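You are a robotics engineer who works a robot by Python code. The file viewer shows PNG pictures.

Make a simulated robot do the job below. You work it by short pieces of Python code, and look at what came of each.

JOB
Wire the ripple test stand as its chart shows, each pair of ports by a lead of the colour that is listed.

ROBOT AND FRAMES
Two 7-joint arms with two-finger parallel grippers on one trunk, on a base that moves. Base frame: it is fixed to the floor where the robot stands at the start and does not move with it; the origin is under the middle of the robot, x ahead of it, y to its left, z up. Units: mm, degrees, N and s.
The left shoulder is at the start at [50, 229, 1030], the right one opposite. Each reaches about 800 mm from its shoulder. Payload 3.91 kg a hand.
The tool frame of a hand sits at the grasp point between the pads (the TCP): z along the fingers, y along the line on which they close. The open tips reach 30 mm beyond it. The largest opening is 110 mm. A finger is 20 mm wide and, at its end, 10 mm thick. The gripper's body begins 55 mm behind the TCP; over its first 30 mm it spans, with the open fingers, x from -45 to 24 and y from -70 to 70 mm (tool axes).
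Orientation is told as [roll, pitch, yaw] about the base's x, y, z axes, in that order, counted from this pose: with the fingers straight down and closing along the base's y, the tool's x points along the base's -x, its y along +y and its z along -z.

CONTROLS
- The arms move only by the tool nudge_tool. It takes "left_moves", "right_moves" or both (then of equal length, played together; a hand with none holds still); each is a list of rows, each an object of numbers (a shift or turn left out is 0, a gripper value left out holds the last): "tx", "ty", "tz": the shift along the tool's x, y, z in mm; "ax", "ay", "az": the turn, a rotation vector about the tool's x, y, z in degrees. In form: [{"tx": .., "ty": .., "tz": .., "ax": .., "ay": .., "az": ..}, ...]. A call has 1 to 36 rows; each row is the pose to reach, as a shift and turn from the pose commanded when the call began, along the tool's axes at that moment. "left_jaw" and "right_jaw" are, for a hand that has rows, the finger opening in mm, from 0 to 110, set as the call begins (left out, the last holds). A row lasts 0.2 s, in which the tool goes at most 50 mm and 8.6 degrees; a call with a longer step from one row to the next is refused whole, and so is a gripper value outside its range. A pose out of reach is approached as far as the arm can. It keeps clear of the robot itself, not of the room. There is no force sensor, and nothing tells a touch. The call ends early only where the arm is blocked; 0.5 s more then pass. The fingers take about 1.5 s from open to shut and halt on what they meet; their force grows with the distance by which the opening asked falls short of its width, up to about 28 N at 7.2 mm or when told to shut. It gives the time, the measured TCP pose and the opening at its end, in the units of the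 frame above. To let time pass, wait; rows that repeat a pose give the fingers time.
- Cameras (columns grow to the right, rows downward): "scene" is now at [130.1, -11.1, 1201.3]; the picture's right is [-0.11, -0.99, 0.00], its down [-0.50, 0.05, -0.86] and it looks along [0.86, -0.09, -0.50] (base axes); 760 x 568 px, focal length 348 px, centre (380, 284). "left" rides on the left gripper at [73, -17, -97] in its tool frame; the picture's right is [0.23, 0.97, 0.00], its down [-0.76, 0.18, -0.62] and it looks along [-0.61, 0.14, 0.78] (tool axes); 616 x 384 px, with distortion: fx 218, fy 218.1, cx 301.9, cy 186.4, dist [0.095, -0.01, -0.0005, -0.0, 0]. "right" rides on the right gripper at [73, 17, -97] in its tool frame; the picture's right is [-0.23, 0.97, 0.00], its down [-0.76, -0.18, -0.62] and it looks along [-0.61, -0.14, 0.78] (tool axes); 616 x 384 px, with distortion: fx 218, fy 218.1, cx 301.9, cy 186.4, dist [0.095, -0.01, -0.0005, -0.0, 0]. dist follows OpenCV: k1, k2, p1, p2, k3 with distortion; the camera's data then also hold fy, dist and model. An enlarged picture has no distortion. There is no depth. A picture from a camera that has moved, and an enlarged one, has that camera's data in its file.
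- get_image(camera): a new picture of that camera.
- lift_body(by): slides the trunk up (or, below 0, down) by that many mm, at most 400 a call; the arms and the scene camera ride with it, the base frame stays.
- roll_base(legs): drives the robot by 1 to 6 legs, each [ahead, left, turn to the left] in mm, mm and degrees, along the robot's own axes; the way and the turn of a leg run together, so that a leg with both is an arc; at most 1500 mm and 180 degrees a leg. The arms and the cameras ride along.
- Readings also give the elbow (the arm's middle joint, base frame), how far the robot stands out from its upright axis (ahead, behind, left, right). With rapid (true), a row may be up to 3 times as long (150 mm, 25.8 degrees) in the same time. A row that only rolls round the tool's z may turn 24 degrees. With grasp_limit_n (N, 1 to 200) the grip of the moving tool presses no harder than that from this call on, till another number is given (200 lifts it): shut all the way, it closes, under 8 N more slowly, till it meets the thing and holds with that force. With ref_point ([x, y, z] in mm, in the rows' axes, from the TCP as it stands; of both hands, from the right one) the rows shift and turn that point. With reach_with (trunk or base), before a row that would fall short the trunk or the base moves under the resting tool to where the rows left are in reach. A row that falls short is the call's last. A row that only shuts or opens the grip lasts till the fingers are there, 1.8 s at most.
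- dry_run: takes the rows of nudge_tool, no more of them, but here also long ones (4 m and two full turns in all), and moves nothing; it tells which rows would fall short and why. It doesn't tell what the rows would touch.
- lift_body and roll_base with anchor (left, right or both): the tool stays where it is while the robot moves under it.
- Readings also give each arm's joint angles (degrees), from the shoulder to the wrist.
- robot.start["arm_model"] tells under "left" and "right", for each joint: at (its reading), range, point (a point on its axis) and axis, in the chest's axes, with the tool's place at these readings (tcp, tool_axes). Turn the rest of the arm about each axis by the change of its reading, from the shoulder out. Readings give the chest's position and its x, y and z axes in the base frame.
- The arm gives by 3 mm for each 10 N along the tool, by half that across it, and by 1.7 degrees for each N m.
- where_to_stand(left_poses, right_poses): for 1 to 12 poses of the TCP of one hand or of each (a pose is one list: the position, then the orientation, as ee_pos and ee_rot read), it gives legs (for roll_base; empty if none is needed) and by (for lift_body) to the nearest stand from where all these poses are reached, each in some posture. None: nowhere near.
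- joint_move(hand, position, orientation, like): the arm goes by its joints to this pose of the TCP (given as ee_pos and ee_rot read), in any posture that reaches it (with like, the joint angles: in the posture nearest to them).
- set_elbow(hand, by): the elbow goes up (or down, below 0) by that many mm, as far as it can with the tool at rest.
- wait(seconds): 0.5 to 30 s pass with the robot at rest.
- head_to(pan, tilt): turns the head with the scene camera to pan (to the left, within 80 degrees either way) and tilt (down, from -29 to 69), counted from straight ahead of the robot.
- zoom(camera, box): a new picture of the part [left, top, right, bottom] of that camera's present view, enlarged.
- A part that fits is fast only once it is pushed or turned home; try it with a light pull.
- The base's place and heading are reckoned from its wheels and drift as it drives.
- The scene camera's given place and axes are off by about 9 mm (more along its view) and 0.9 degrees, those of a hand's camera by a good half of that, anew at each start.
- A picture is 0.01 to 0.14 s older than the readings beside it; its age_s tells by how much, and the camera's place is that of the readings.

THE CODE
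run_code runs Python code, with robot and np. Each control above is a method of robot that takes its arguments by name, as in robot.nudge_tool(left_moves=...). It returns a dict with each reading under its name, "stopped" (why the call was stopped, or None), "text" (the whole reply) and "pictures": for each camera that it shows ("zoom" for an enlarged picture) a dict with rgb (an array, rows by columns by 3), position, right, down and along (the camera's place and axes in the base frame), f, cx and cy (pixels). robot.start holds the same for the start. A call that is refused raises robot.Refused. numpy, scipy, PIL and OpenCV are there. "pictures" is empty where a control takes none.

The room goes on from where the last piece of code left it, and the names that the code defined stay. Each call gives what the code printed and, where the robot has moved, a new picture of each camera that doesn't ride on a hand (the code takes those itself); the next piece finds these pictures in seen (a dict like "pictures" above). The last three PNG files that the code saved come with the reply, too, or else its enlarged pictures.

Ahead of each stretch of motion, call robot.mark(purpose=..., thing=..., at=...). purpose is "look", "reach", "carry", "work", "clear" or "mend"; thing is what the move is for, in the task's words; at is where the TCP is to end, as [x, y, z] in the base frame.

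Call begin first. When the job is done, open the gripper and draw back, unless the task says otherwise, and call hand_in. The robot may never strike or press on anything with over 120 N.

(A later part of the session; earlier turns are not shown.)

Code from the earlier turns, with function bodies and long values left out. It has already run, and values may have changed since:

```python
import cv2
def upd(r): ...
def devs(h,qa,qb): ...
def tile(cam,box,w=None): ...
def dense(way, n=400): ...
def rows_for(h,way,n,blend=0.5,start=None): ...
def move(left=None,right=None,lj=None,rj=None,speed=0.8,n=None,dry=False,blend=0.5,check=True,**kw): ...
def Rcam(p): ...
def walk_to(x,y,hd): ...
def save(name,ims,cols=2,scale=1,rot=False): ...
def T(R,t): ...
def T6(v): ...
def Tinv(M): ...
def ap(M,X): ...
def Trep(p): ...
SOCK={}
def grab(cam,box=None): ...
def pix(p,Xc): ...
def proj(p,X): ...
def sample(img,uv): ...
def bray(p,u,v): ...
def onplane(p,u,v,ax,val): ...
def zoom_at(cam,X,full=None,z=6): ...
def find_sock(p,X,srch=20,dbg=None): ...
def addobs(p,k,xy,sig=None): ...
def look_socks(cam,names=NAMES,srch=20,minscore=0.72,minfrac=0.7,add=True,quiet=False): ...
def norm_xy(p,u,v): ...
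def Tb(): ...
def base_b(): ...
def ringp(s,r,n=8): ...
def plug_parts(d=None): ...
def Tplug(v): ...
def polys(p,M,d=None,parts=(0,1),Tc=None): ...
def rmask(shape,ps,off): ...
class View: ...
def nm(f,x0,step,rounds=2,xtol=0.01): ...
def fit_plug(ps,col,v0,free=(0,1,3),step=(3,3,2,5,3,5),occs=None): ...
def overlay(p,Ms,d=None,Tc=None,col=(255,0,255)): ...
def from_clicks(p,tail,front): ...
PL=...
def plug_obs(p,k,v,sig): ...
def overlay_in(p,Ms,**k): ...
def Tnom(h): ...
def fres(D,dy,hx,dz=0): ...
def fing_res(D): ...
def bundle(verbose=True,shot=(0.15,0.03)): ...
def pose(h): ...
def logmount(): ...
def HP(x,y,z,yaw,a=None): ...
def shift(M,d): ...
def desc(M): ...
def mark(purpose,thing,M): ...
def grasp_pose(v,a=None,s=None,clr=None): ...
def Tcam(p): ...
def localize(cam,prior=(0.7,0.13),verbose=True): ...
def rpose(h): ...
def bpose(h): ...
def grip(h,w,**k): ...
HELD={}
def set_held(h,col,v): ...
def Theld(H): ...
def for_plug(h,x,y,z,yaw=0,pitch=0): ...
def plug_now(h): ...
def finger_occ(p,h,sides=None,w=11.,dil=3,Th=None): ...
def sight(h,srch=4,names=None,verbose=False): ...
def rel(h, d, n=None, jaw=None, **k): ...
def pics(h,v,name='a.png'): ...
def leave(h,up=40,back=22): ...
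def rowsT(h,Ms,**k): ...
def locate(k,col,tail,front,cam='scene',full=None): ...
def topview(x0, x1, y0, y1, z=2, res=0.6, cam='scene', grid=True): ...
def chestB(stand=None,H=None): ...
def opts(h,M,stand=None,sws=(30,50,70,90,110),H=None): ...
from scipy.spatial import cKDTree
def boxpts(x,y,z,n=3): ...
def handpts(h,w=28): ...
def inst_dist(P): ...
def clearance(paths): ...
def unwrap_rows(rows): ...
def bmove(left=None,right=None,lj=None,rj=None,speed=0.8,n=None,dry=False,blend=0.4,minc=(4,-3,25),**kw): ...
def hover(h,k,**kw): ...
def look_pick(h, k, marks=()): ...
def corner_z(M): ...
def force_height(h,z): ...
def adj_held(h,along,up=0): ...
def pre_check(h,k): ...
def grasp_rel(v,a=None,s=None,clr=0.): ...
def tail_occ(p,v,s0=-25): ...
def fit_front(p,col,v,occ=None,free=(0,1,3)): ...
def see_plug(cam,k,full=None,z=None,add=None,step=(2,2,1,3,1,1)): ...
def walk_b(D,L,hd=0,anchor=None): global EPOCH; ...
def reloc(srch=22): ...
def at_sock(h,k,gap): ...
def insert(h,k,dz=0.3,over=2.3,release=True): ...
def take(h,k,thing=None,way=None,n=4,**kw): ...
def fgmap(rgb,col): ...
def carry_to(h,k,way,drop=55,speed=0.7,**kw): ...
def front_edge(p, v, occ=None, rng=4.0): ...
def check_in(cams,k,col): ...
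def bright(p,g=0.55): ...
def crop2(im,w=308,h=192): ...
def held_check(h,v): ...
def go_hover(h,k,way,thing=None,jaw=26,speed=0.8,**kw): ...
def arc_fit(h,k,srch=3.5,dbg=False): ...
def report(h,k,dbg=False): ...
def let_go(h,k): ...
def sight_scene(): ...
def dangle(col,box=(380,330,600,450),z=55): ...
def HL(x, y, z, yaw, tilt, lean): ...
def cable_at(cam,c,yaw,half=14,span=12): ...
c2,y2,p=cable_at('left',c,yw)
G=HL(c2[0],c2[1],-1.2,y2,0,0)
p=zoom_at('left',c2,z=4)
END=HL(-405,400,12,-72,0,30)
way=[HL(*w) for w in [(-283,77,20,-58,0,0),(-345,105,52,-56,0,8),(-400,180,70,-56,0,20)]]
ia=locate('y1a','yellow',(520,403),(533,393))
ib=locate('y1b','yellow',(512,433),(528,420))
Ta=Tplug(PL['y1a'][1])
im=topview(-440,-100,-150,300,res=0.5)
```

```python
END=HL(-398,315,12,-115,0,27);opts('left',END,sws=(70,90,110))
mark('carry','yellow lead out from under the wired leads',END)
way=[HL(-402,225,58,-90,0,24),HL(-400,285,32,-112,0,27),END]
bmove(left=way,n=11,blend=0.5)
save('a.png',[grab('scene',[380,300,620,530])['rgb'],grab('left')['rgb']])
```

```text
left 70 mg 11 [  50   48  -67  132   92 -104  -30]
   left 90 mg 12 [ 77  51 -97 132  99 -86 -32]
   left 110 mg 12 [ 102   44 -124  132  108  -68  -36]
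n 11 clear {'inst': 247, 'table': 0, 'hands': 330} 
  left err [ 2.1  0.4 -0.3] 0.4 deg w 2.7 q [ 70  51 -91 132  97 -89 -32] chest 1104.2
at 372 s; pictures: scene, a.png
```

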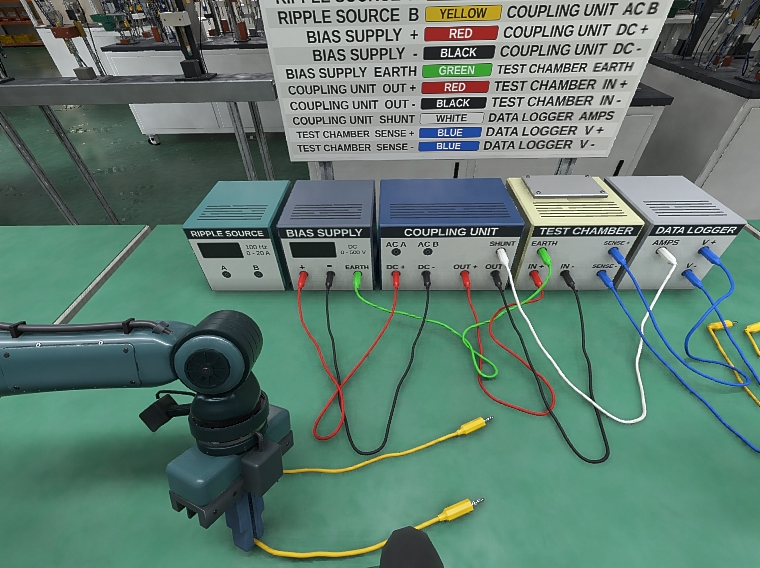

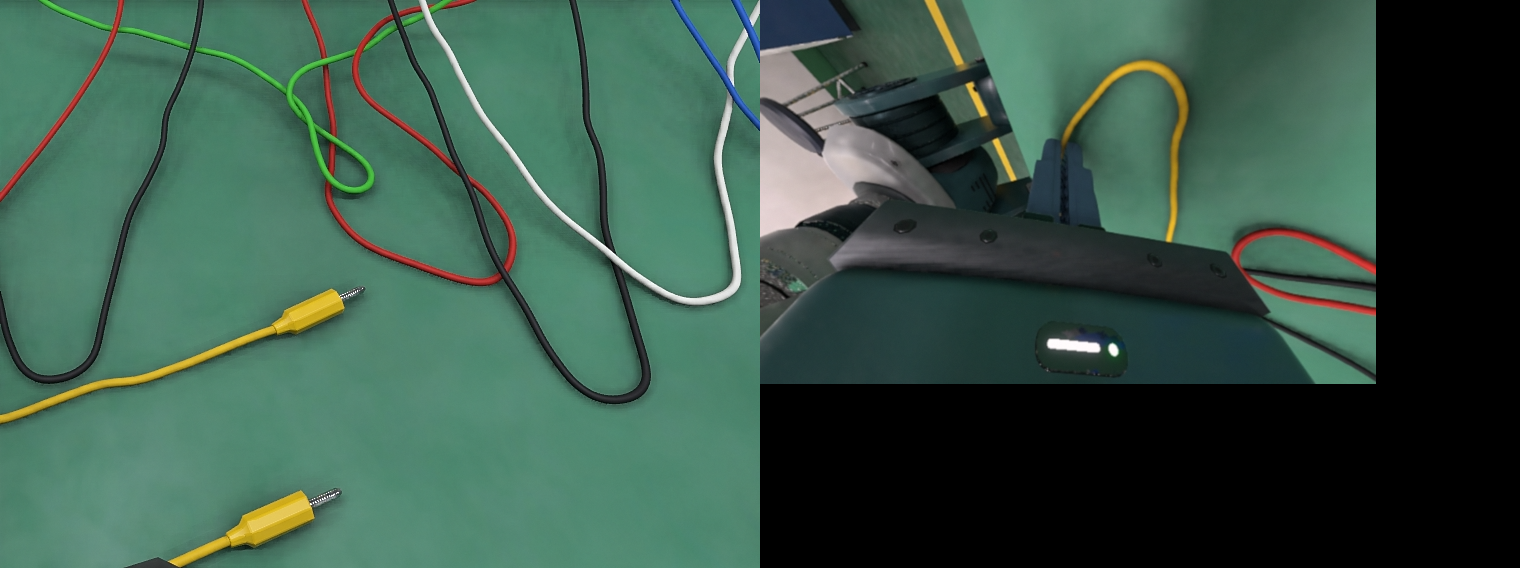

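```python
sight('scene')
ia=locate('y1a','yellow',(464,430),(485,421));ib=locate('y1b','yellow',(447,514),(472,504))
save('b.png',[ia,ib])
H=hover('left','y1a');opts('left',H,sws=(70,90,110));opts('left',hover('left','y1b'),sws=(70,90,110))
M=bpose('left');up=shift(M,-38*M[:3,2]+[0,0,8])
way=[up,HL(-330,190,105,-85,12,12)]
print(bmove(left=way+[shift(H,[0,0,20]),H],dry=True))
```

```text
y1a [-261.4    40.7     6.    -65.84] 0.98
y1b [-359.84   73.91    6.    -69.35] 0.97
   left 70 mg 31 [ 67  13 -82 113  58 -82  34]
   left 90 mg 31 [ 84  13 -97 113  66 -68  42]
   left 110 mg 31 [ 100    9 -112  113   74  -52   49]
   left 70 mg 12 [ 65  15 -88 132  53 -88  47]
   left 90 mg 12 [  84   13 -101  132   59  -72   58]
   left 110 mg 12 [ 101    8 -113  132   62  -56   68]
n 13 clear {'inst': 209, 'table': 13, 'hands': 245} 
True
at 372 s; pictures: scene, b.png
```

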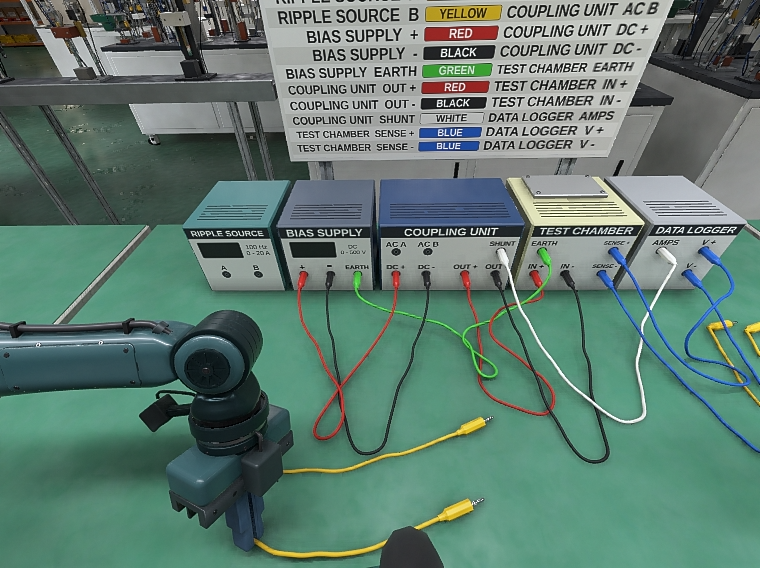

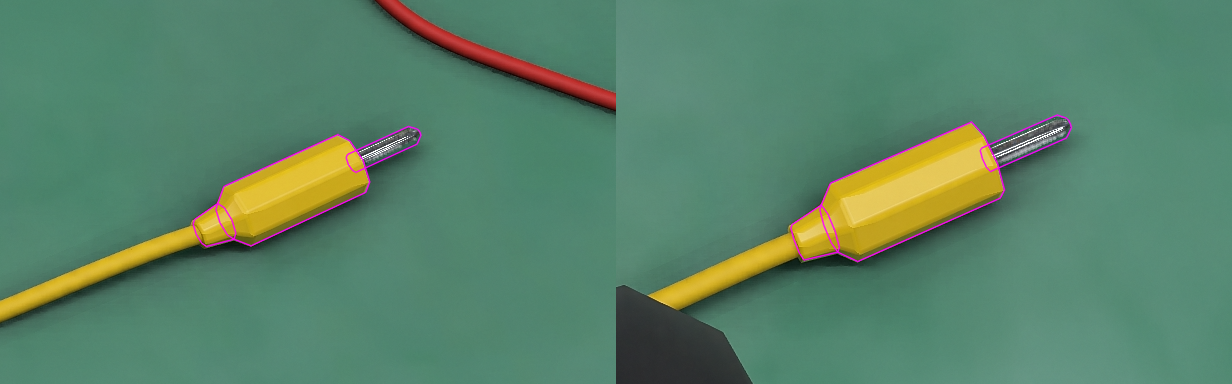

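```python
mark('clear','yellow lead',up)
rel('left',list(-7*M[:3,2]+[0,0,2]),n=3,jaw=26)
w,sc=go_hover('left','y1a',way,speed=0.85)
```

```text
n 12 clear {'inst': 209, 'table': 21, 'hands': 245} 
  left err [-1.4  0.   0.8] 0.5 deg w 25.6 q [ 79  14 -93 114  64 -72  39] chest 1104.7
loc left 1 [ 0.32 -0.27 -0.2   0.02  0.07 -0.06] res 0.1
y1a seen [-261.65   40.96    6.    -66.06] moved [-0.25  0.26 -0.22] 0.99 ['ACB']
at 376 s; pictures: scene, a.png
```

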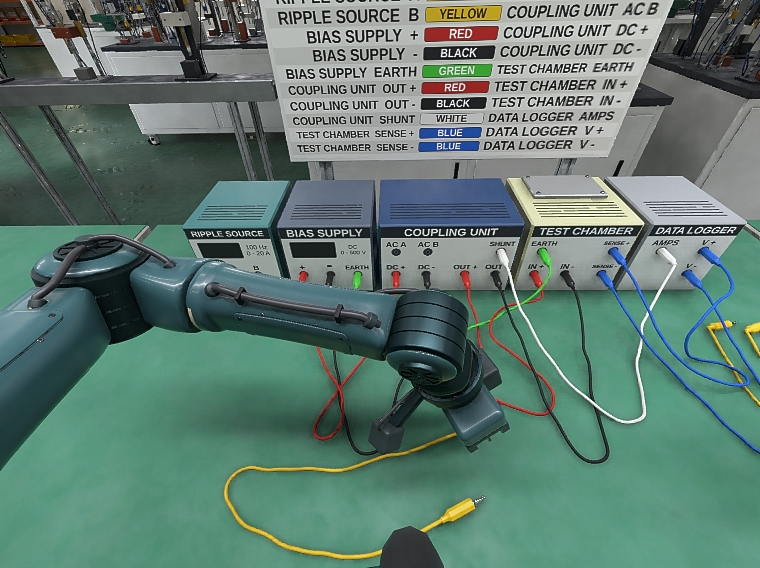

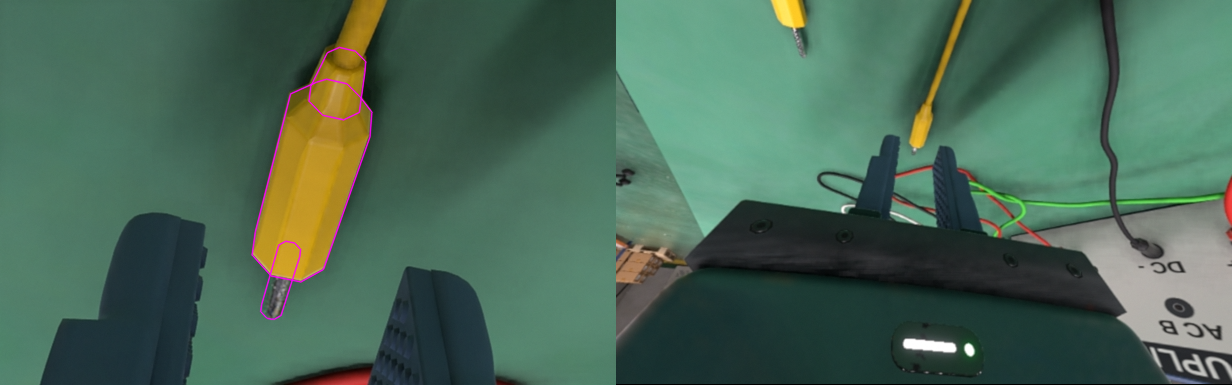

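```python
take('left','y1a')
way=[shift(bpose('left'),[3,5,40]),for_plug('left',-190,130,150,-45),for_plug('left',-120,310,175,-15),for_plug('left',-75,440,130,0)]
v,w=carry_to('left','A',way,drop=40,speed=0.8)
```

```text
n 4 clear {'inst': 209, 'table': -1, 'hands': 246} 
  left err [ 0.8 -1.1  1.3] 0.4 deg w 25.6 q [ 76  13 -95 112  60 -70  39] chest 1104.7
height corr -0.7; pad centre in plug frame [-18.47   0.04  -2.47] yaw off 0.3 0.98
held left {'col': 'yellow', 'x': -18.03, 'z': 34.69, 'a': 22.21, 'y': 0.0, 'yaw': 0.0}
left width 11.0 None
in hand: front edge -0.3 (contrast 18.1)
n 18 clear {'inst': 33, 'table': 15, 'hands': 248} 
  left err [ 0.  -0.8  1. ] 0.4 deg w 11.0 q [ 79  60 -85  96  69 -69  42] chest 1103.3
A plug-sock [-23.7   -0.18   1.59] ang [-0.19  0.26  0.2 ] w 11.0 ['B', 'A~(0.0 0.1 n37)', 'Bp~(0.1 -0.2 n59)', 'Bm~(0.2 -0.3 n62)'] max res 0.09
in hand: front edge -0.4 (contrast 4.6)
at 382 s; pictures: scene, a.png
```

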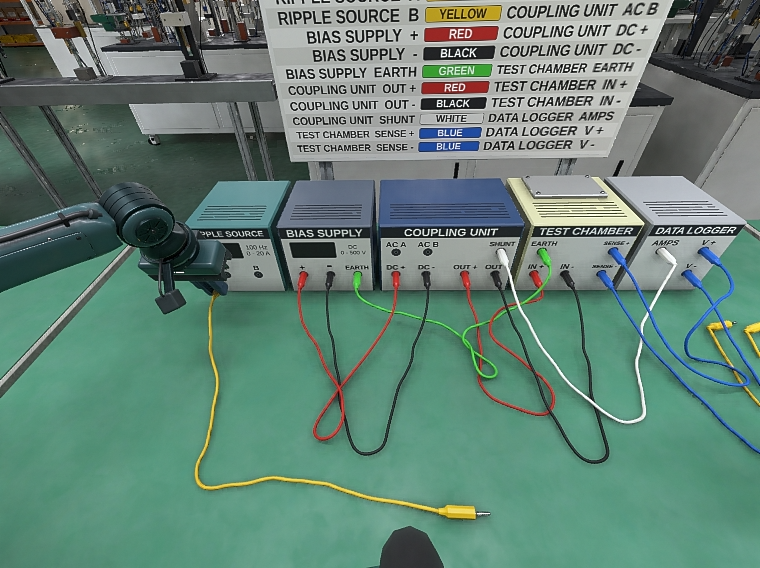

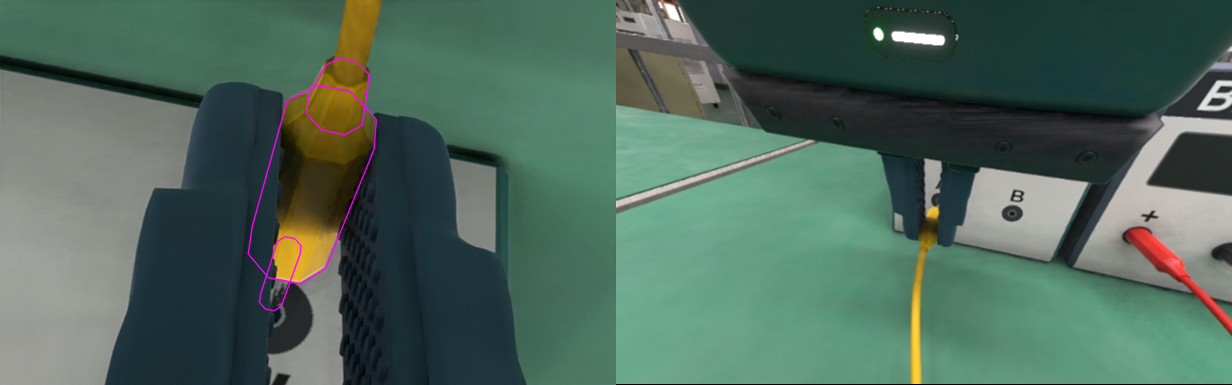

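```python
ok=insert('left','A',dz=0.5); print(ok)
```

```text
in hand: front edge -0.4 (contrast 4.5)
A plug-sock [-11.92   0.36   0.32] ang [-0.15 -0.42  0.2 ] w 11.0 ['B', 'A~(-0.2 -0.1 n31)', 'Bp~(0.5 -0.0 n60)'] max res 0.10
in hand: front edge -0.3 (contrast 20.4)
A plug-sock [-0.36  0.47  0.76] ang [-0.1  -0.93  0.31] w 11.0 ['B', 'Bp~(-0.1 -0.1 n60)'] max res 0.02
in hand: front edge -0.6 (contrast 3.9)
extra give 2.7
A plug-sock [0.51 0.46 0.84] ang [-0.14 -0.27  0.32] w 25.9 ['B', 'Bp~(0.5 -0.2 n57)'] max res 0.12
left A in socket: gap -1.7 lat 0.2 score 0.97; edge gap -0.5 (4.8)
True
at 386 s; pictures: scene, a.png
```

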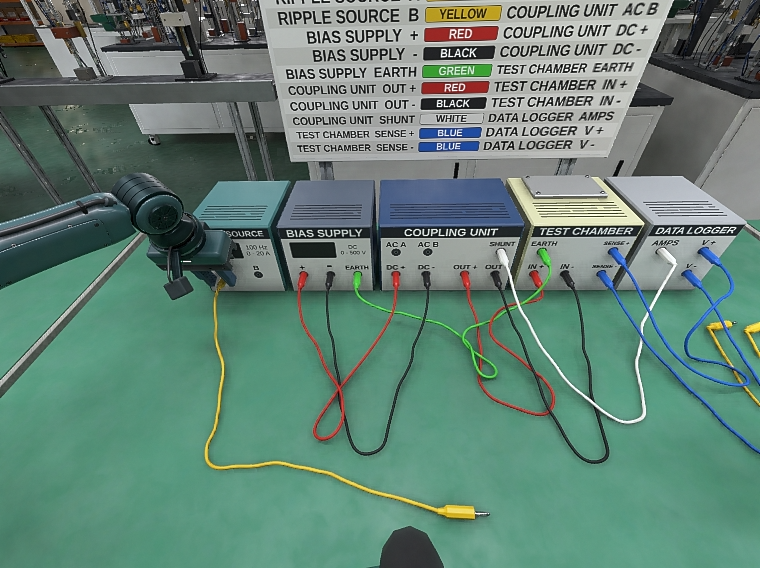

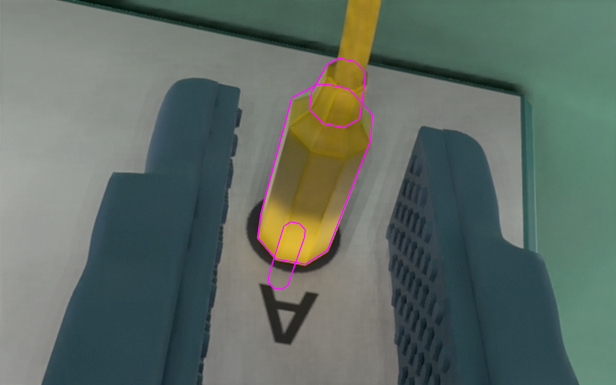

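```python
ib=locate('y1b','yellow',(445,511),(475,513));save('b.png',[ib])
H=hover('left','y1b');opts('left',H,sws=(70,90,110))
way=[leave('left',45,22),HP(-170,330,150,-35),HP(-300,150,130,-80)]
if bmove(left=way+[shift(H,[0,0,20]),H],dry=True):
    w,sc=go_hover('left','y1b',way,speed=0.9)
    if sc>0.85: take('left','y1b')
```

```text
y1b [-367.77   71.41    6.    -91.86] 0.93
   left 70 mg 15 [ 65  18 -85 129  63 -81  19]
   left 90 mg 15 [  84   17 -100  129   68  -65   27]
   left 110 mg 15 [ 101   12 -114  129   72  -48   34]
n 18 clear {'inst': 15, 'table': 29, 'hands': 285} 
n 16 clear {'inst': 16, 'table': 29, 'hands': 285} 
  left err [-0.1 -0.5  1.3] 0.2 deg w 25.9 q [ 78  18 -94 129  67 -71  24] chest 1101.3
y1b seen [-367.41   71.36    6.    -92.21] moved [ 0.35 -0.05 -0.35] 0.99 []
n 4 clear {'inst': 291, 'table': -1, 'hands': 286} 
  left err [-0.6 -0.8  1.2] 0.3 deg w 25.9 q [ 74  18 -98 127  62 -69  23] chest 1101.4
height corr -0.6; pad centre in plug frame [-17.97   0.36  -2.48] yaw off 0.0 0.97
held left {'col': 'yellow', 'x': -17.58, 'z': 34.49, 'a': 22.17, 'y': 0.0, 'yaw': 0.0}
left width 10.8 None
in hand: front edge -0.2 (contrast 19.6)
at 391 s; pictures: scene, b.png, a.png
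```

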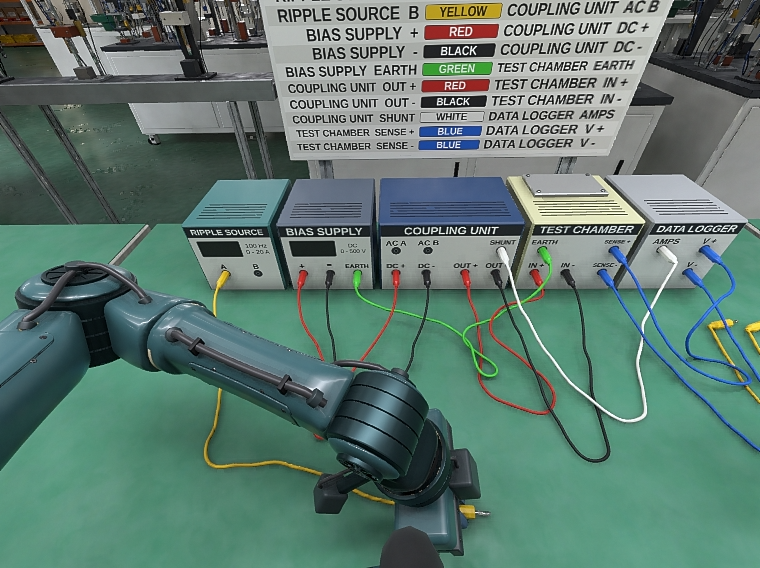

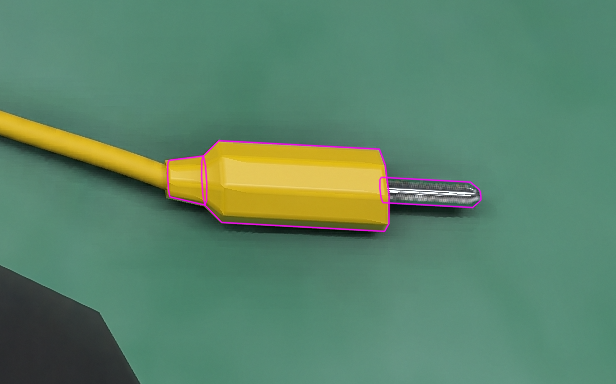

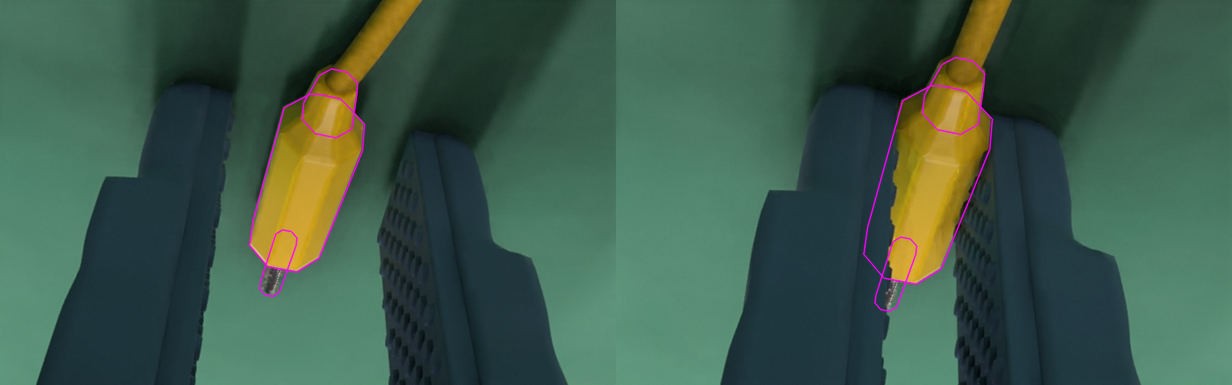

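```python
way=[shift(bpose('left'),[3,3,40]),for_plug('left',-290,100,140,-58),for_plug('left',-160,145,170,-18)]
v,w=carry_to('left','ACA',way,drop=35,speed=0.8)
```

```text
n 18 clear {'inst': 33, 'table': 15, 'hands': 286} 
  left err [ 1.2 -1.8 -1.5] 0.4 deg w 10.8 q [ 87  13 -86  80  65 -85  70] chest 1102.8
ACA plug-sock [-22.41  -0.43   0.37] ang [0.15 0.39 0.24] w 10.8 ['B', 'ACB', 'ACA~(-0.0 -0.1 n39)', 'Bp~(-0.2 0.0 n78)', 'Bm~(-0.2 0.0 n84)', 'BE~(-0.2 0.0 n77)', 'DCm~(0.1 0.1 n78)', 'OUTp~(0.4 0.1 n57)', 'OUTm~(0.8 0.1 n84)', 'SH~(0.6 -0.2 n77)'] max res 0.12
in hand: front edge -0.3 (contrast 4.0)
at 395 s; pictures: scene, a.png
```

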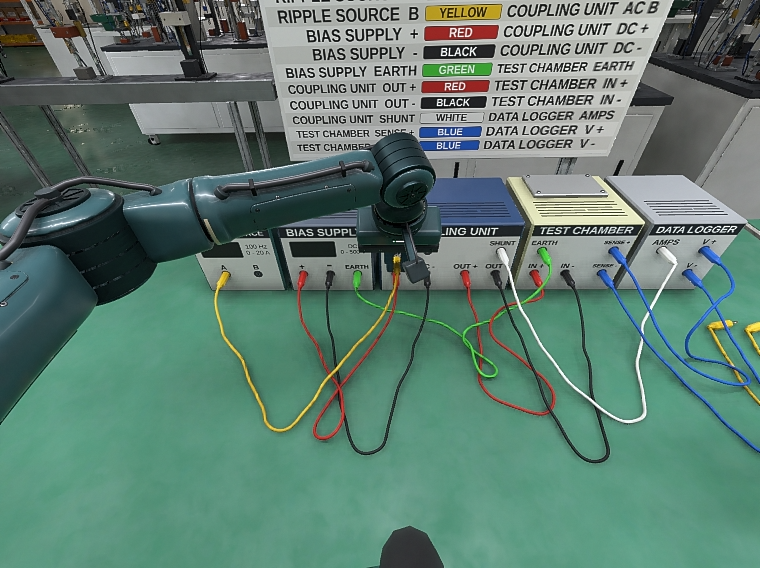

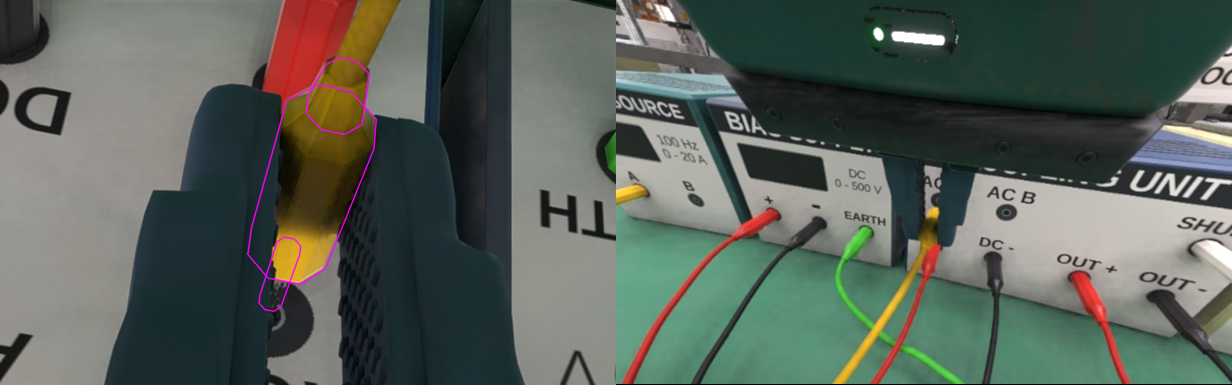

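```python
ok=insert('left','ACA',dz=0.5); print(ok)
```

```text
in hand: front edge -0.2 (contrast 4.1)
ACA plug-sock [-12.41   0.3    0.22] ang [ 0.09 -0.18 -0.22] w 10.8 ['B', 'ACB', 'ACA~(0.0 -0.1 n32)', 'Bp~(-0.2 0.0 n78)', 'Bm~(-0.2 0.0 n85)', 'BE~(-0.2 0.0 n77)', 'DCp~(-0.3 0.0 n37)', 'DCm~(0.0 0.1 n80)', 'OUTp~(0.3 0.1 n63)', 'OUTm~(0.6 0.1 n84)', 'SH~(0.5 -0.1 n77)'] max res 0.20
in hand: front edge -0.2 (contrast 21.6)
ACA plug-sock [-0.31  0.2   0.34] ang [ 0.11 -0.67 -0.18] w 10.8 ['B', 'ACB', 'Bp~(-0.1 -0.0 n79)', 'Bm~(-0.2 -0.0 n86)', 'BE~(-0.2 0.0 n77)', 'DCp~(-0.2 0.0 n52)', 'DCm~(0.1 0.1 n80)', 'OUTp~(0.4 0.1 n64)', 'OUTm~(0.6 0.1 n84)'] max res 0.17
in hand: front edge -0.3 (contrast 5.4)
extra give 2.6
ACA plug-sock [0.09 0.18 0.35] ang [ 0.08 -0.17 -0.18] w 25.9 ['B', 'ACB', 'Bp~(0.1 -0.0 n79)', 'Bm~(0.1 -0.1 n85)', 'BE~(0.1 -0.1 n76)', 'DCp~(-0.1 -0.1 n54)', 'DCm~(0.0 -0.1 n80)', 'OUTp~(-0.1 -0.1 n62)', 'OUTm~(-0.2 -0.1 n83)'] max res 0.15
left ACA in socket: gap -1.5 lat 0.0 score 0.97; edge gap -0.3 (4.9)
True
at 398 s; pictures: scene, a.png
```

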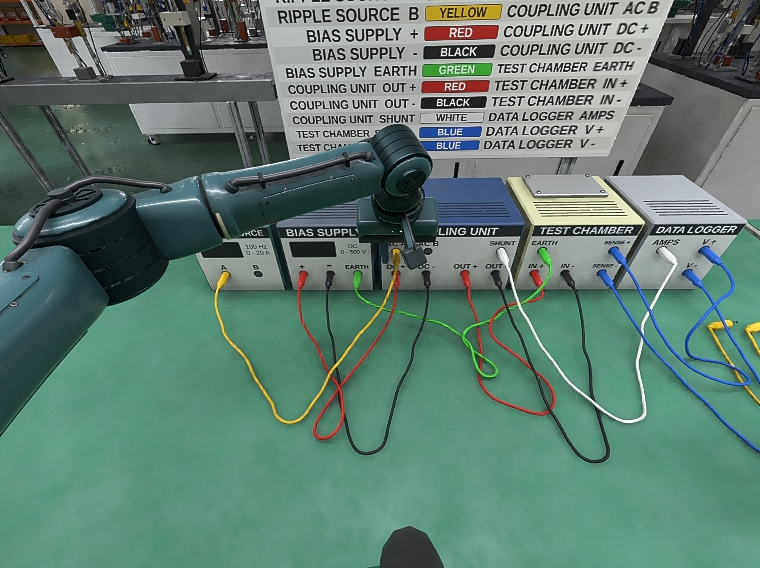

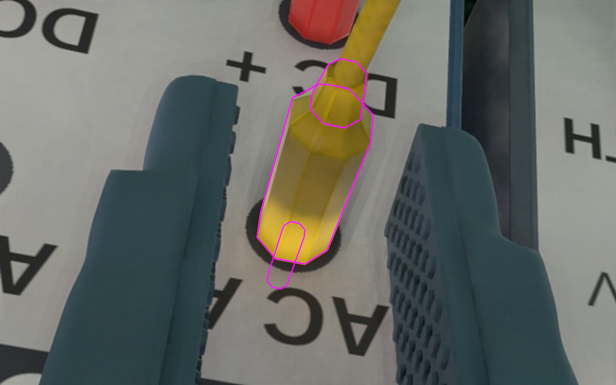

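```python
mark('look','last yellow lead',bpose('right'))
upd(robot.head_to(pan=-27,tilt=42));print(sight('scene',verbose=True));print(PL['y2b'],PL['y2a'])
im=topview(-440,0,-560,-60,res=0.5);save('a.png',[im])
```

```text
loc scene 2 [-0.05  0.    0.02 -0.   -0.01  0.01] res 0.1
['B', 'ACB']
('yellow', array([ -89.6 , -456.91,    6.  ,  -70.6 ,    0.  ,    0.  ])) ('yellow', array([ -78.67, -417.65,    6.  ,   -6.42,    0.  ,    0.  ]))
at 400 s; pictures: scene, a.png
```

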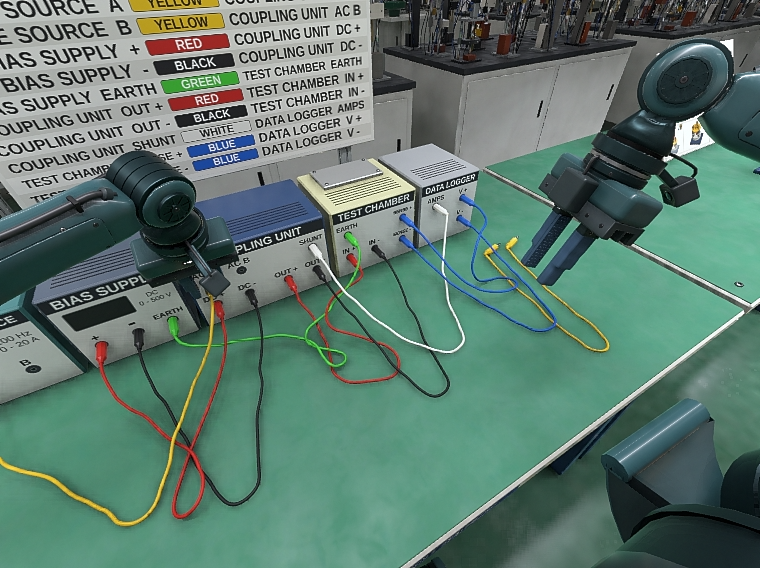

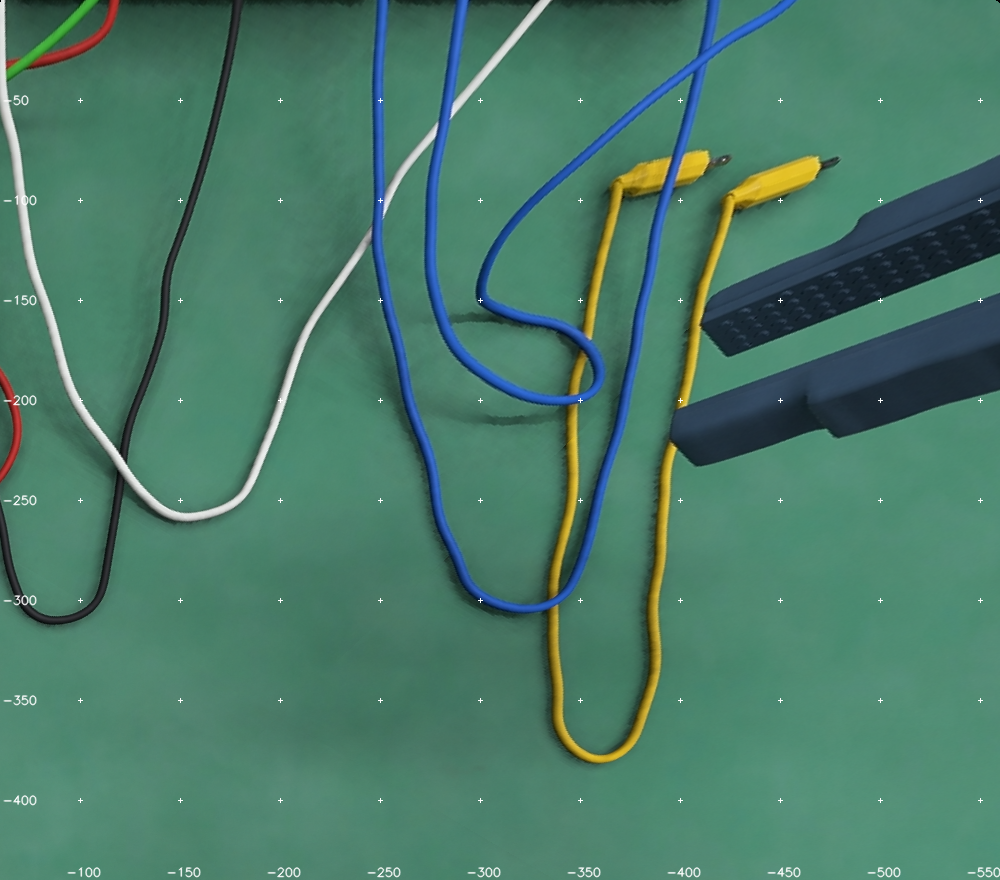

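```python
w,sc,p=see_plug('scene','y2b');print(w,sc);PL['y2b']=('yellow',w);save('a.png',[overlay(p,[Tplug(w)])])
H=hover('right','y2b');print(desc(H));opts('right',H,sws=(50,70,90,110))
HELD['right']=dict(col='yellow',x=-18.4,z=34.7,a=22.,y=0.,yaw=0.)
for w in [(-200,-460,200,-55,20),(-320,-460,420,-45,50),(-390,-430,590,-45,72),(-385,-350,715,-35,80),(-360,-130,715,-10,80),(-360,-130,715,20,80),(-360,-100,650,20,75),(-345,10,590,25,68),(-260,90,420,15,45),(-150,110,230,5,10)]:
    print(w);opts('right',for_plug('right',*w),sws=(30,60,90))
print('ACB');opts('right',at_sock('right','ACB',0),sws=(50,70,90))
HELD.pop('right')
```

```text
[ -89.65 -456.79    6.    -70.72    0.      0.  ] 0.9545172265076198
(-99.7 -428.1 60.2 | 0.0 -22.0 -70.7)
   right 50 mg 23 [ 51  48 -26  60  32 -92  59]
   right 70 mg 30 [ 61  55 -51  60  49 -85  67]
   right 90 mg 39 [ 78  59 -83  60  65 -76  72]
   right 110 mg 31 [  96   58 -116   60   82  -67   75]
(-200, -460, 200, -55, 20)
   right 30 mg 6 [  24   48   20  108   18 -109   32]
   right 60 mg 18 [ 11  71  14 108  40 -97  54]
   right 90 mg 36 [ 31  95 -25 108  57 -79  71]
(-320, -460, 420, -45, 50)
   right 30 mg 15 [  -5   67   68  126   43 -100   27]
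   right 60 mg 18 [106 114 -62 126  56 -79  44]
   right 90 mg 16 [ 67 131 -43 126  63 -56  59]
(-390, -430, 590, -45, 72)
   right 30 mg 21 [111 105 -39 123  53 -85  33]
   right 60 mg 19 [ 80 128 -26 123  63 -63  47]
   right 90 mg -4 [ 64 151 -30 123  68 -38  61]
(-385, -350, 715, -35, 80)
   right 30 mg 34 [ 47 111  28 110  65 -78  37]
   right 60 mg 13 [ 58 134   1 110  78 -54  45]
   right 90 mg -11 [ 55 158 -15 110  93 -30  48]
(-360, -130, 715, -10, 80)
   right 30 mg 26 [ 23 121  61 118  82 -76  58]
   right 60 mg 7 [ 49 140  24 118  97 -50  58]
   right 90 mg -17 [ 56 164   5 118 123 -26  44]
(-360, -130, 715, 20, 80)
   right 30 mg 32 [ 44 112  33 112 114 -48  29]
   right 60 mg 12 [ 58 135   4 112 152 -29   2]
   right 90 mg -13 [  55  160  -13  112 -146  -31  -50]
(-360, -100, 650, 20, 75)
   right 30 mg 20 [ 56 111  22 124 112 -49  36]
   right 60 mg 11 [ 65 136   0 124 148 -28   9]
   right 90 mg -15 [  61  162  -14  124 -146  -29  -50]
(-345, 10, 590, 25, 68)
   right 30 mg 9 [122  55 -31 135  86 -90  63]
   right 60 mg 9 [ -5 110  88 135  97 -61  62]
   right 90 mg 9 [ 46 126  30 135 115 -34  52]
(-260, 90, 420, 15, 45)
   right 30 mg -35 [  77  -16  -22  141   10 -150   27]
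   right 60 mg -20 [  90    9  -33  141   52 -135   67]
   right 90 mg 3 [ 109   30  -51  141   70 -109   83]
(-150, 110, 230, 5, 10)
   right 30 mg -20 [  58   -2  -35  117   24 -135   45]
   right 60 mg -3 [  76   16  -54  117   55 -118   69]
   right 90 mg 20 [101  26 -80 117  73 -95  81]
ACB
   right 50 mg 17 [ 66   8 -53  76  39 -98  46]
   right 70 mg 26 [ 77  14 -71  76  56 -89  54]
   right 90 mg 37 [ 89  15 -90  76  71 -78  60]
at 400 s; pictures: a.png
```

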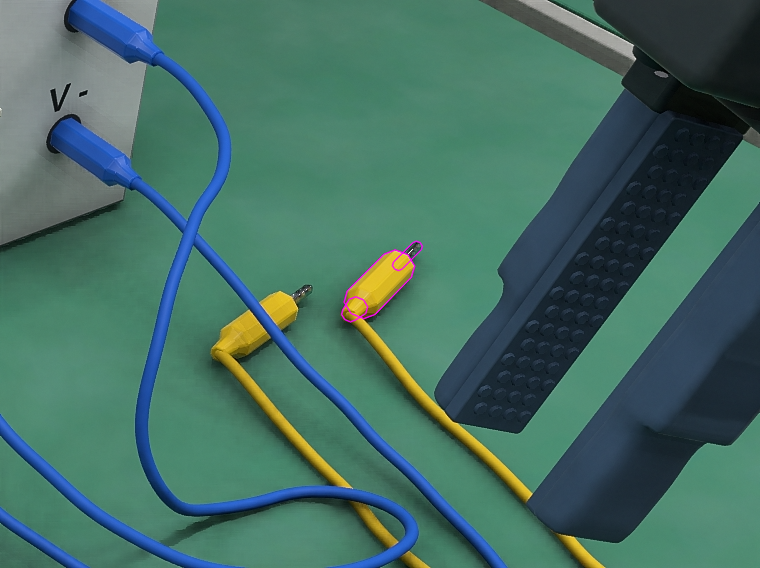

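```python
b,f=handpts('right');P0=np.vstack([b,f])
def wired_dist(h,M,ks,L=48):
    b,f=handpts(h);P=ap(M,np.vstack([b,f]));o={}
    for k in ks:
        S=SOCK[k]+np.linspace(0,-L,13)[:,None]*np.array([1,0,0]);d,i=cKDTree(P).query(S);j=d.argmin();o[k]=(round(d[j]-6,1),P[i[j]].round())
    return o
G=grasp_pose(PL['y2b'][1],clr=-0.9)
for dz in (0,14,28,48,80): print(dz,wired_dist('right',shift(G,[0,0,dz]),['Vp','Vm']))
p=grab('scene',[440,170,580,330]);im=p['rgb'].copy()
for q in proj(p,ap(G,P0)): cv2.circle(im,(int(q[0]),int(q[1])),1,(255,0,255),-1)
save('a.png',[im,np.ascontiguousarray(np.rot90(grab('right')['rgb'],2))])
```

```text
0 {'Vp': (np.float64(5.3), array([ -50., -355.,   96.])), 'Vm': (np.float64(21.8), array([ -47., -364.,   73.]))}
14 {'Vp': (np.float64(1.4), array([ -48., -360.,   98.])), 'Vm': (np.float64(35.7), array([ -47., -364.,   87.]))}
28 {'Vp': (np.float64(0.1), array([ -47., -364.,  101.])), 'Vm': (np.float64(45.1), array([ -73., -411.,   50.]))}
48 {'Vp': (np.float64(19.7), array([ -47., -364.,  121.])), 'Vm': (np.float64(50.8), array([ -73., -411.,   70.]))}
80 {'Vp': (np.float64(45.4), array([ -73., -411.,  102.])), 'Vm': (np.float64(65.1), array([ -76., -422.,   79.]))}
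at 400 s; pictures: a.png
```

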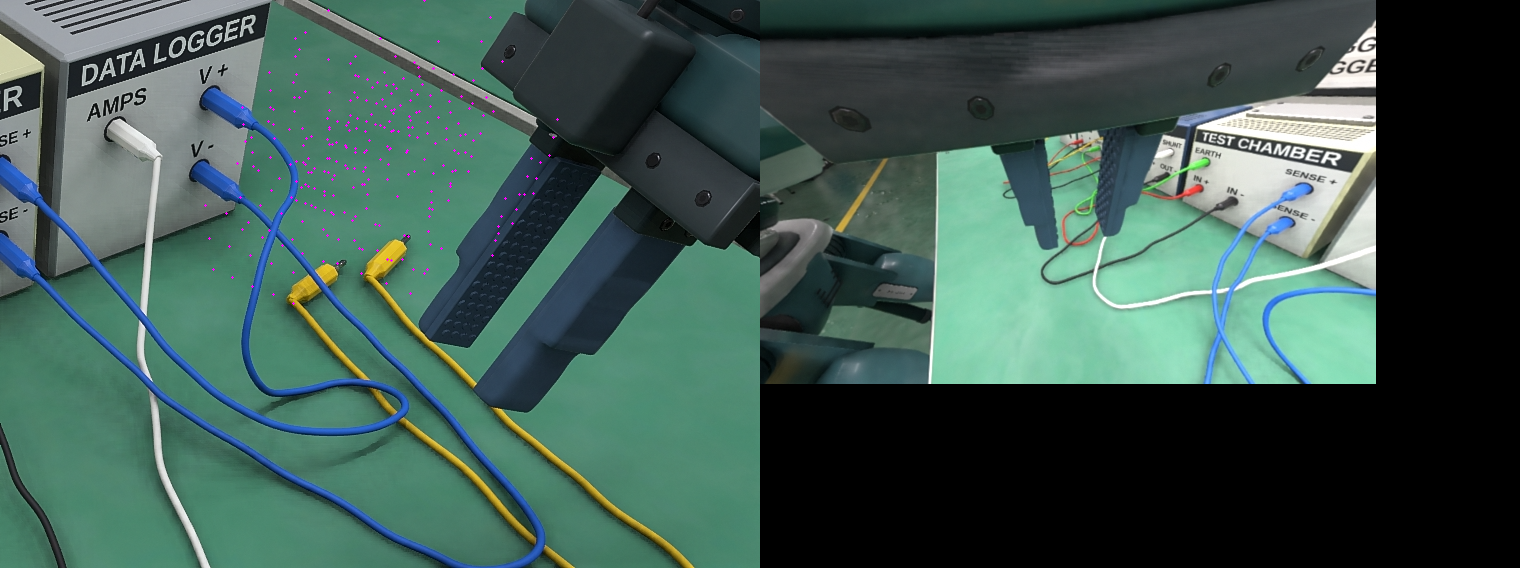

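```python
PL['y2a']=('yellow',np.array([-83,-406,6,-78,0,0.]));w,sc,p=see_plug('scene','y2a');PL['y2a']=('yellow',w);print(w,sc)
Tb_=Tplug(PL['y2b'][1]);print('y2a pin tip in y2b frame',ap(Tinv(Tb_),ap(Tplug(w),[18,0,0])))
save('a.png',[overlay(p,[Tplug(w),Tb_])])
for a,s in [(0,-16),(4,-16),(8,-16)]:
    G=grasp_pose(PL['y2b'][1],a=a,s=s,clr=-0.9);D=Tinv(Tb_)@G
    print(a,s,[wired_dist('right',shift(G,[0,0,dz]),['Vp'])['Vp'][0] for dz in (0,14,28)],'inst',inst_dist(ap(G,P0)).min())
    M=Tplug(np.r_[SOCK['ACB'],0,0,0])@D;print('  at ACB inst',inst_dist(ap(M,P0)).min(),'body',inst_dist(ap(M,b)).min(),wired_dist('right',M,['ACA','DCm']));opts('right',M,sws=(70,90));opts('right',G,sws=(70,90))
```

```text
[ -86.97 -402.74    6.    -77.59    0.      0.  ] 0.5028107565439071
y2a pin tip in y2b frame [-32.26  18.22   0.  ]
0 -16 [np.float64(22.4), np.float64(23.3), np.float64(27.7)] inst 27.73683553996061
  at ACB inst 5.958768274443372 body 20.16644599204554 {'ACA': (np.float64(24.2), array([ -6., 130., 113.])), 'DCm': (np.float64(38.0), array([-6., 91., 88.]))}
   right 70 mg 18 [ 84   0 -71  40  71 -97  36]
   right 90 mg 24 [ 90   1 -90  40  90 -90  37]
   right out of reach
4 -16 [np.float64(15.6), np.float64(17.7), np.float64(22.4)] inst 28.657291291765144
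  at ACB inst 5.983127771845123 body 22.136973047869144 {'ACA': (np.float64(24.1), array([-28., 130., 113.])), 'DCm': (np.float64(38.0), array([-26.,  91.,  88.]))}
   right 70 mg 19 [ 82   3 -71  49  69 -96  40]
   right 90 mg 27 [ 90   4 -90  49  88 -87  42]
   right 70 mg 20 [ 74  43 -61  22  66 -83  44]
   right 90 mg 20 [ 79  44 -84  22  85 -79  45]
8 -16 [np.float64(8.8), np.float64(12.2), np.float64(17.1)] inst 29.149451893669685
  at ACB inst 6.056087587027733 body 24.538275689079462 {'ACA': (np.float64(24.0), array([-29., 130., 113.])), 'DCm': (np.float64(38.0), array([-26.,  91.,  88.]))}
   right 70 mg 21 [ 81   6 -71  56  67 -94  44]
   right 90 mg 30 [ 90   8 -90  56  84 -85  46]
   right 70 mg 32 [ 69  48 -57  35  62 -83  51]
   right 90 mg 33 [ 78  50 -83  35  81 -77  53]
at 400 s; pictures: a.png
```

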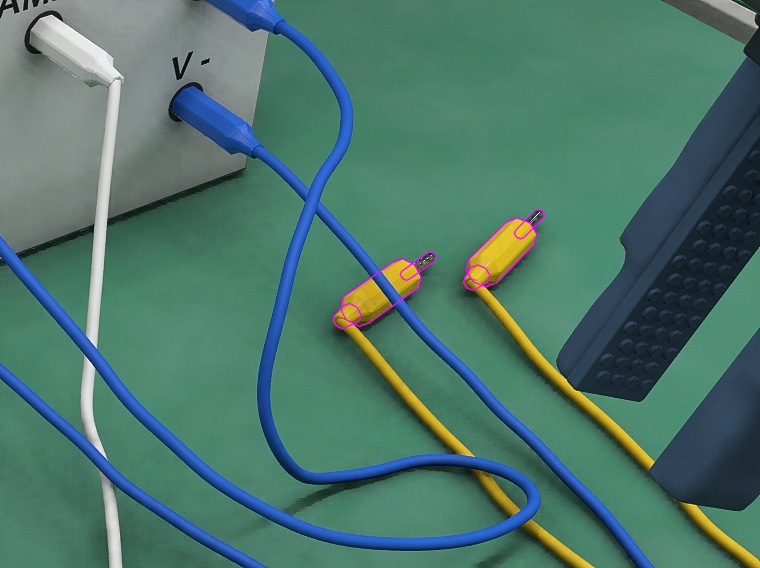

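```python
AK=dict(a=7,s=-17)
v=PL['y2b'][1].copy();v[3]-=2.5
H=shift(grasp_pose(v,**AK),[0,0,28]);G=grasp_pose(v,**AK)
wr=[HP(-260,-340,205,20,18),HP(-170,-455,165,-55,10),shift(H,[-10,-6,28]),H]
wl=[leave('left',45,22),HP(-140,270,200,-20),HP(-215,390,200,-50)]
print([wired_dist('right',M,['Vp'])['Vp'][0] for M in wr+[G]])
mark('reach','second yellow lead',G)
if bmove(left=wl,right=wr,dry=True,speed=0.9):
    bmove(left=wl,right=wr,speed=0.9,rj=24)
    w,sc,p=look_pick('right','y2b');save('a.png',[overlay(p,[Tplug(w)]),grab('right')]);save('b.png',[grab('scene',[440,130,600,290])['rgb']])
```

```text
[np.float64(198.6), np.float64(126.5), np.float64(45.7), np.float64(20.4), np.float64(12.4)]
n 22 clear {'inst': 13, 'table': 29, 'hands': 347} 
n 22 clear {'inst': 13, 'table': 29, 'hands': 347} 
  left err [ 1.3 -0.6 -0.5] 0.3 deg w 25.9 q [ 83  73 -67 126  96 -83   7] chest 1103.5
  right err [-1.5  1.6  1.6] 0.4 deg w 24.0 q [ 81  50 -83  36  81 -82  56] chest 1103.5
y2b seen [ -89.64 -456.3     6.    -70.22] moved [0.01 0.49 0.5 ] 0.99 []
at 405 s; pictures: scene, a.png, b.png
```

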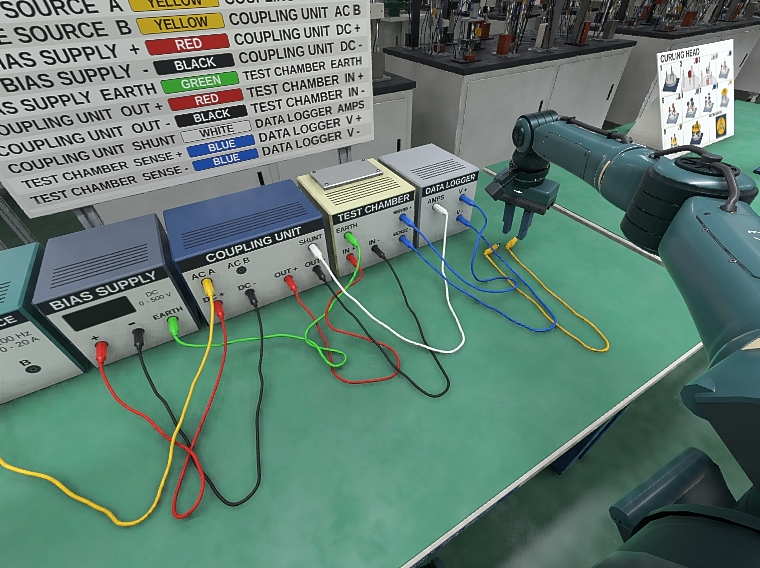

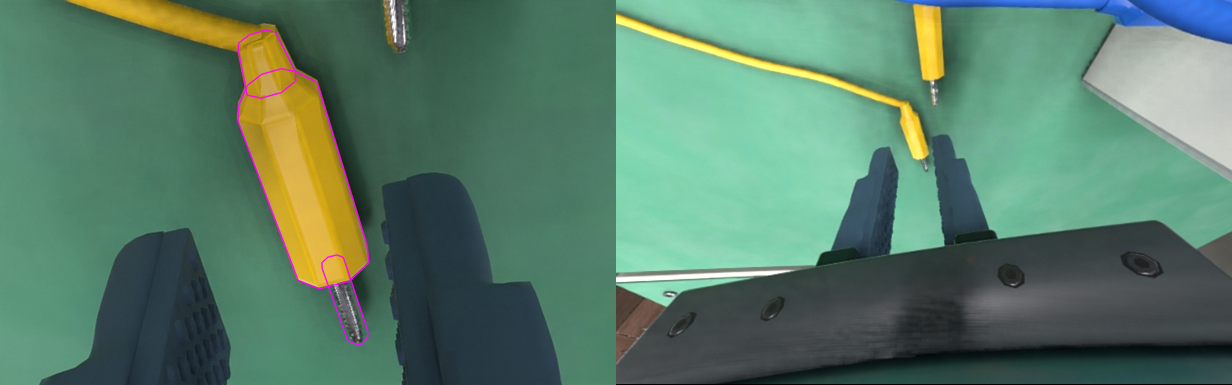

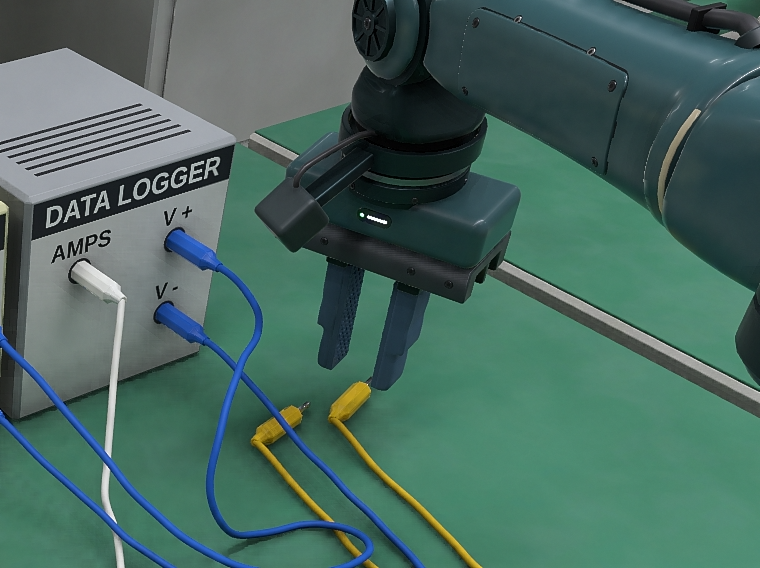

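```python
w=PL['y2b'][1].copy();w[3]-=2;PL['y2b']=('yellow',w)
take('right','y2b',**AK);print(HELD)
save('b.png',[grab('scene',[440,130,600,290])['rgb']])
for w in [(-200,-470,200,-58,25),(-320,-465,420,-45,58),(-390,-430,590,-42,80),(-385,-350,715,-30,88),(-360,-130,715,0,88),(-360,-100,650,10,85),(-335,0,590,20,75),(-235,70,420,15,50),(-130,100,230,5,12)]:
    print(w);opts('right',for_plug('right',*w),sws=(30,60,90))
```

```text
n 4 clear {'inst': 29, 'table': -1, 'hands': 672} 
  right err [ 1.  -0.9  2.1] 0.3 deg w 24.0 q [ 78  49 -82  32  81 -78  53] chest 1103.6
height corr -1.5; pad centre in plug frame [-15.51   0.27  -4.99] yaw off -2.0 0.97
held right {'col': 'yellow', 'x': -16.01, 'z': 27.0, 'a': 7.24, 'y': 0.0, 'yaw': 0.0}
right width 10.8 None
in hand: front edge -0.3 (contrast 44.0)
{'right': {'col': 'yellow', 'x': np.float64(-16.011565333893543), 'z': np.float64(27.004370490715292), 'a': np.float64(7.244363604282642), 'y': 0.0, 'yaw': 0.0}}
(-200, -470, 200, -58, 25)
   right 30 mg 1 [  34   51   14   97   22 -114   33]
   right 60 mg 14 [  28   73   -2   97   48 -101   53]
   right 90 mg 33 [-14  96  21  97  68 -82  65]
(-320, -465, 420, -45, 58)
   right 30 mg 10 [   2   72   63  120   46 -105   26]
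   right 60 mg 24 [ 99 111 -55 120  62 -84  41]
   right 90 mg 18 [ 62 129 -38 120  73 -60  52]
(-390, -430, 590, -42, 80)
   right 30 mg 27 [ 94 105 -22 116  61 -88  30]
   right 60 mg 19 [ 74 128 -20 116  74 -64  40]
   right 90 mg -4 [ 60 151 -28 116  86 -39  45]
(-385, -350, 715, -30, 88)
   right 30 mg 32 [ 45 115  30 102  76 -77  31]
   right 60 mg 10 [ 55 137   1 102  94 -54  33]
   right 90 mg -12 [ 52 159 -16 102 121 -31  23]
(-360, -130, 715, 0, 88)
   right 30 mg 24 [ 33 123  46 110 100 -65  45]
   right 60 mg 3 [ 51 144  15 110 124 -41  34]
   right 90 mg -21 [ 54 168  -4 110 173 -28  -4]
(-360, -100, 650, 10, 85)
   right 30 mg 22 [ 43 117  37 122 107 -59  45]
   right 60 mg 6 [ 59 141   8 122 134 -35  27]
   right 90 mg -19 [  60  166   -7  122 -168  -27  -23]
(-335, 0, 590, 20, 75)
   right 30 mg 1 [ 116   37  -21  128   80 -114   60]
   right 60 mg 16 [140  59 -53 128  93 -86  61]
   right 90 mg 16 [ 15 118  65 128 107 -59  56]
(-235, 70, 420, 15, 50)
   right 30 mg -31 [  81   -4  -19  132   36 -146   41]
   right 60 mg -9 [  93   21  -34  132   66 -124   66]
   right 90 mg 12 [116  39 -59 132  80 -98  75]
(-130, 100, 230, 5, 12)
   right 30 mg -20 [  64   -1  -32  102   36 -135   45]
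   right 60 mg -2 [  80   16  -54  102   65 -117   63]
   right 90 mg 21 [102  25 -82 102  86 -94  69]
at 406 s; pictures: scene, a.png, b.png
```

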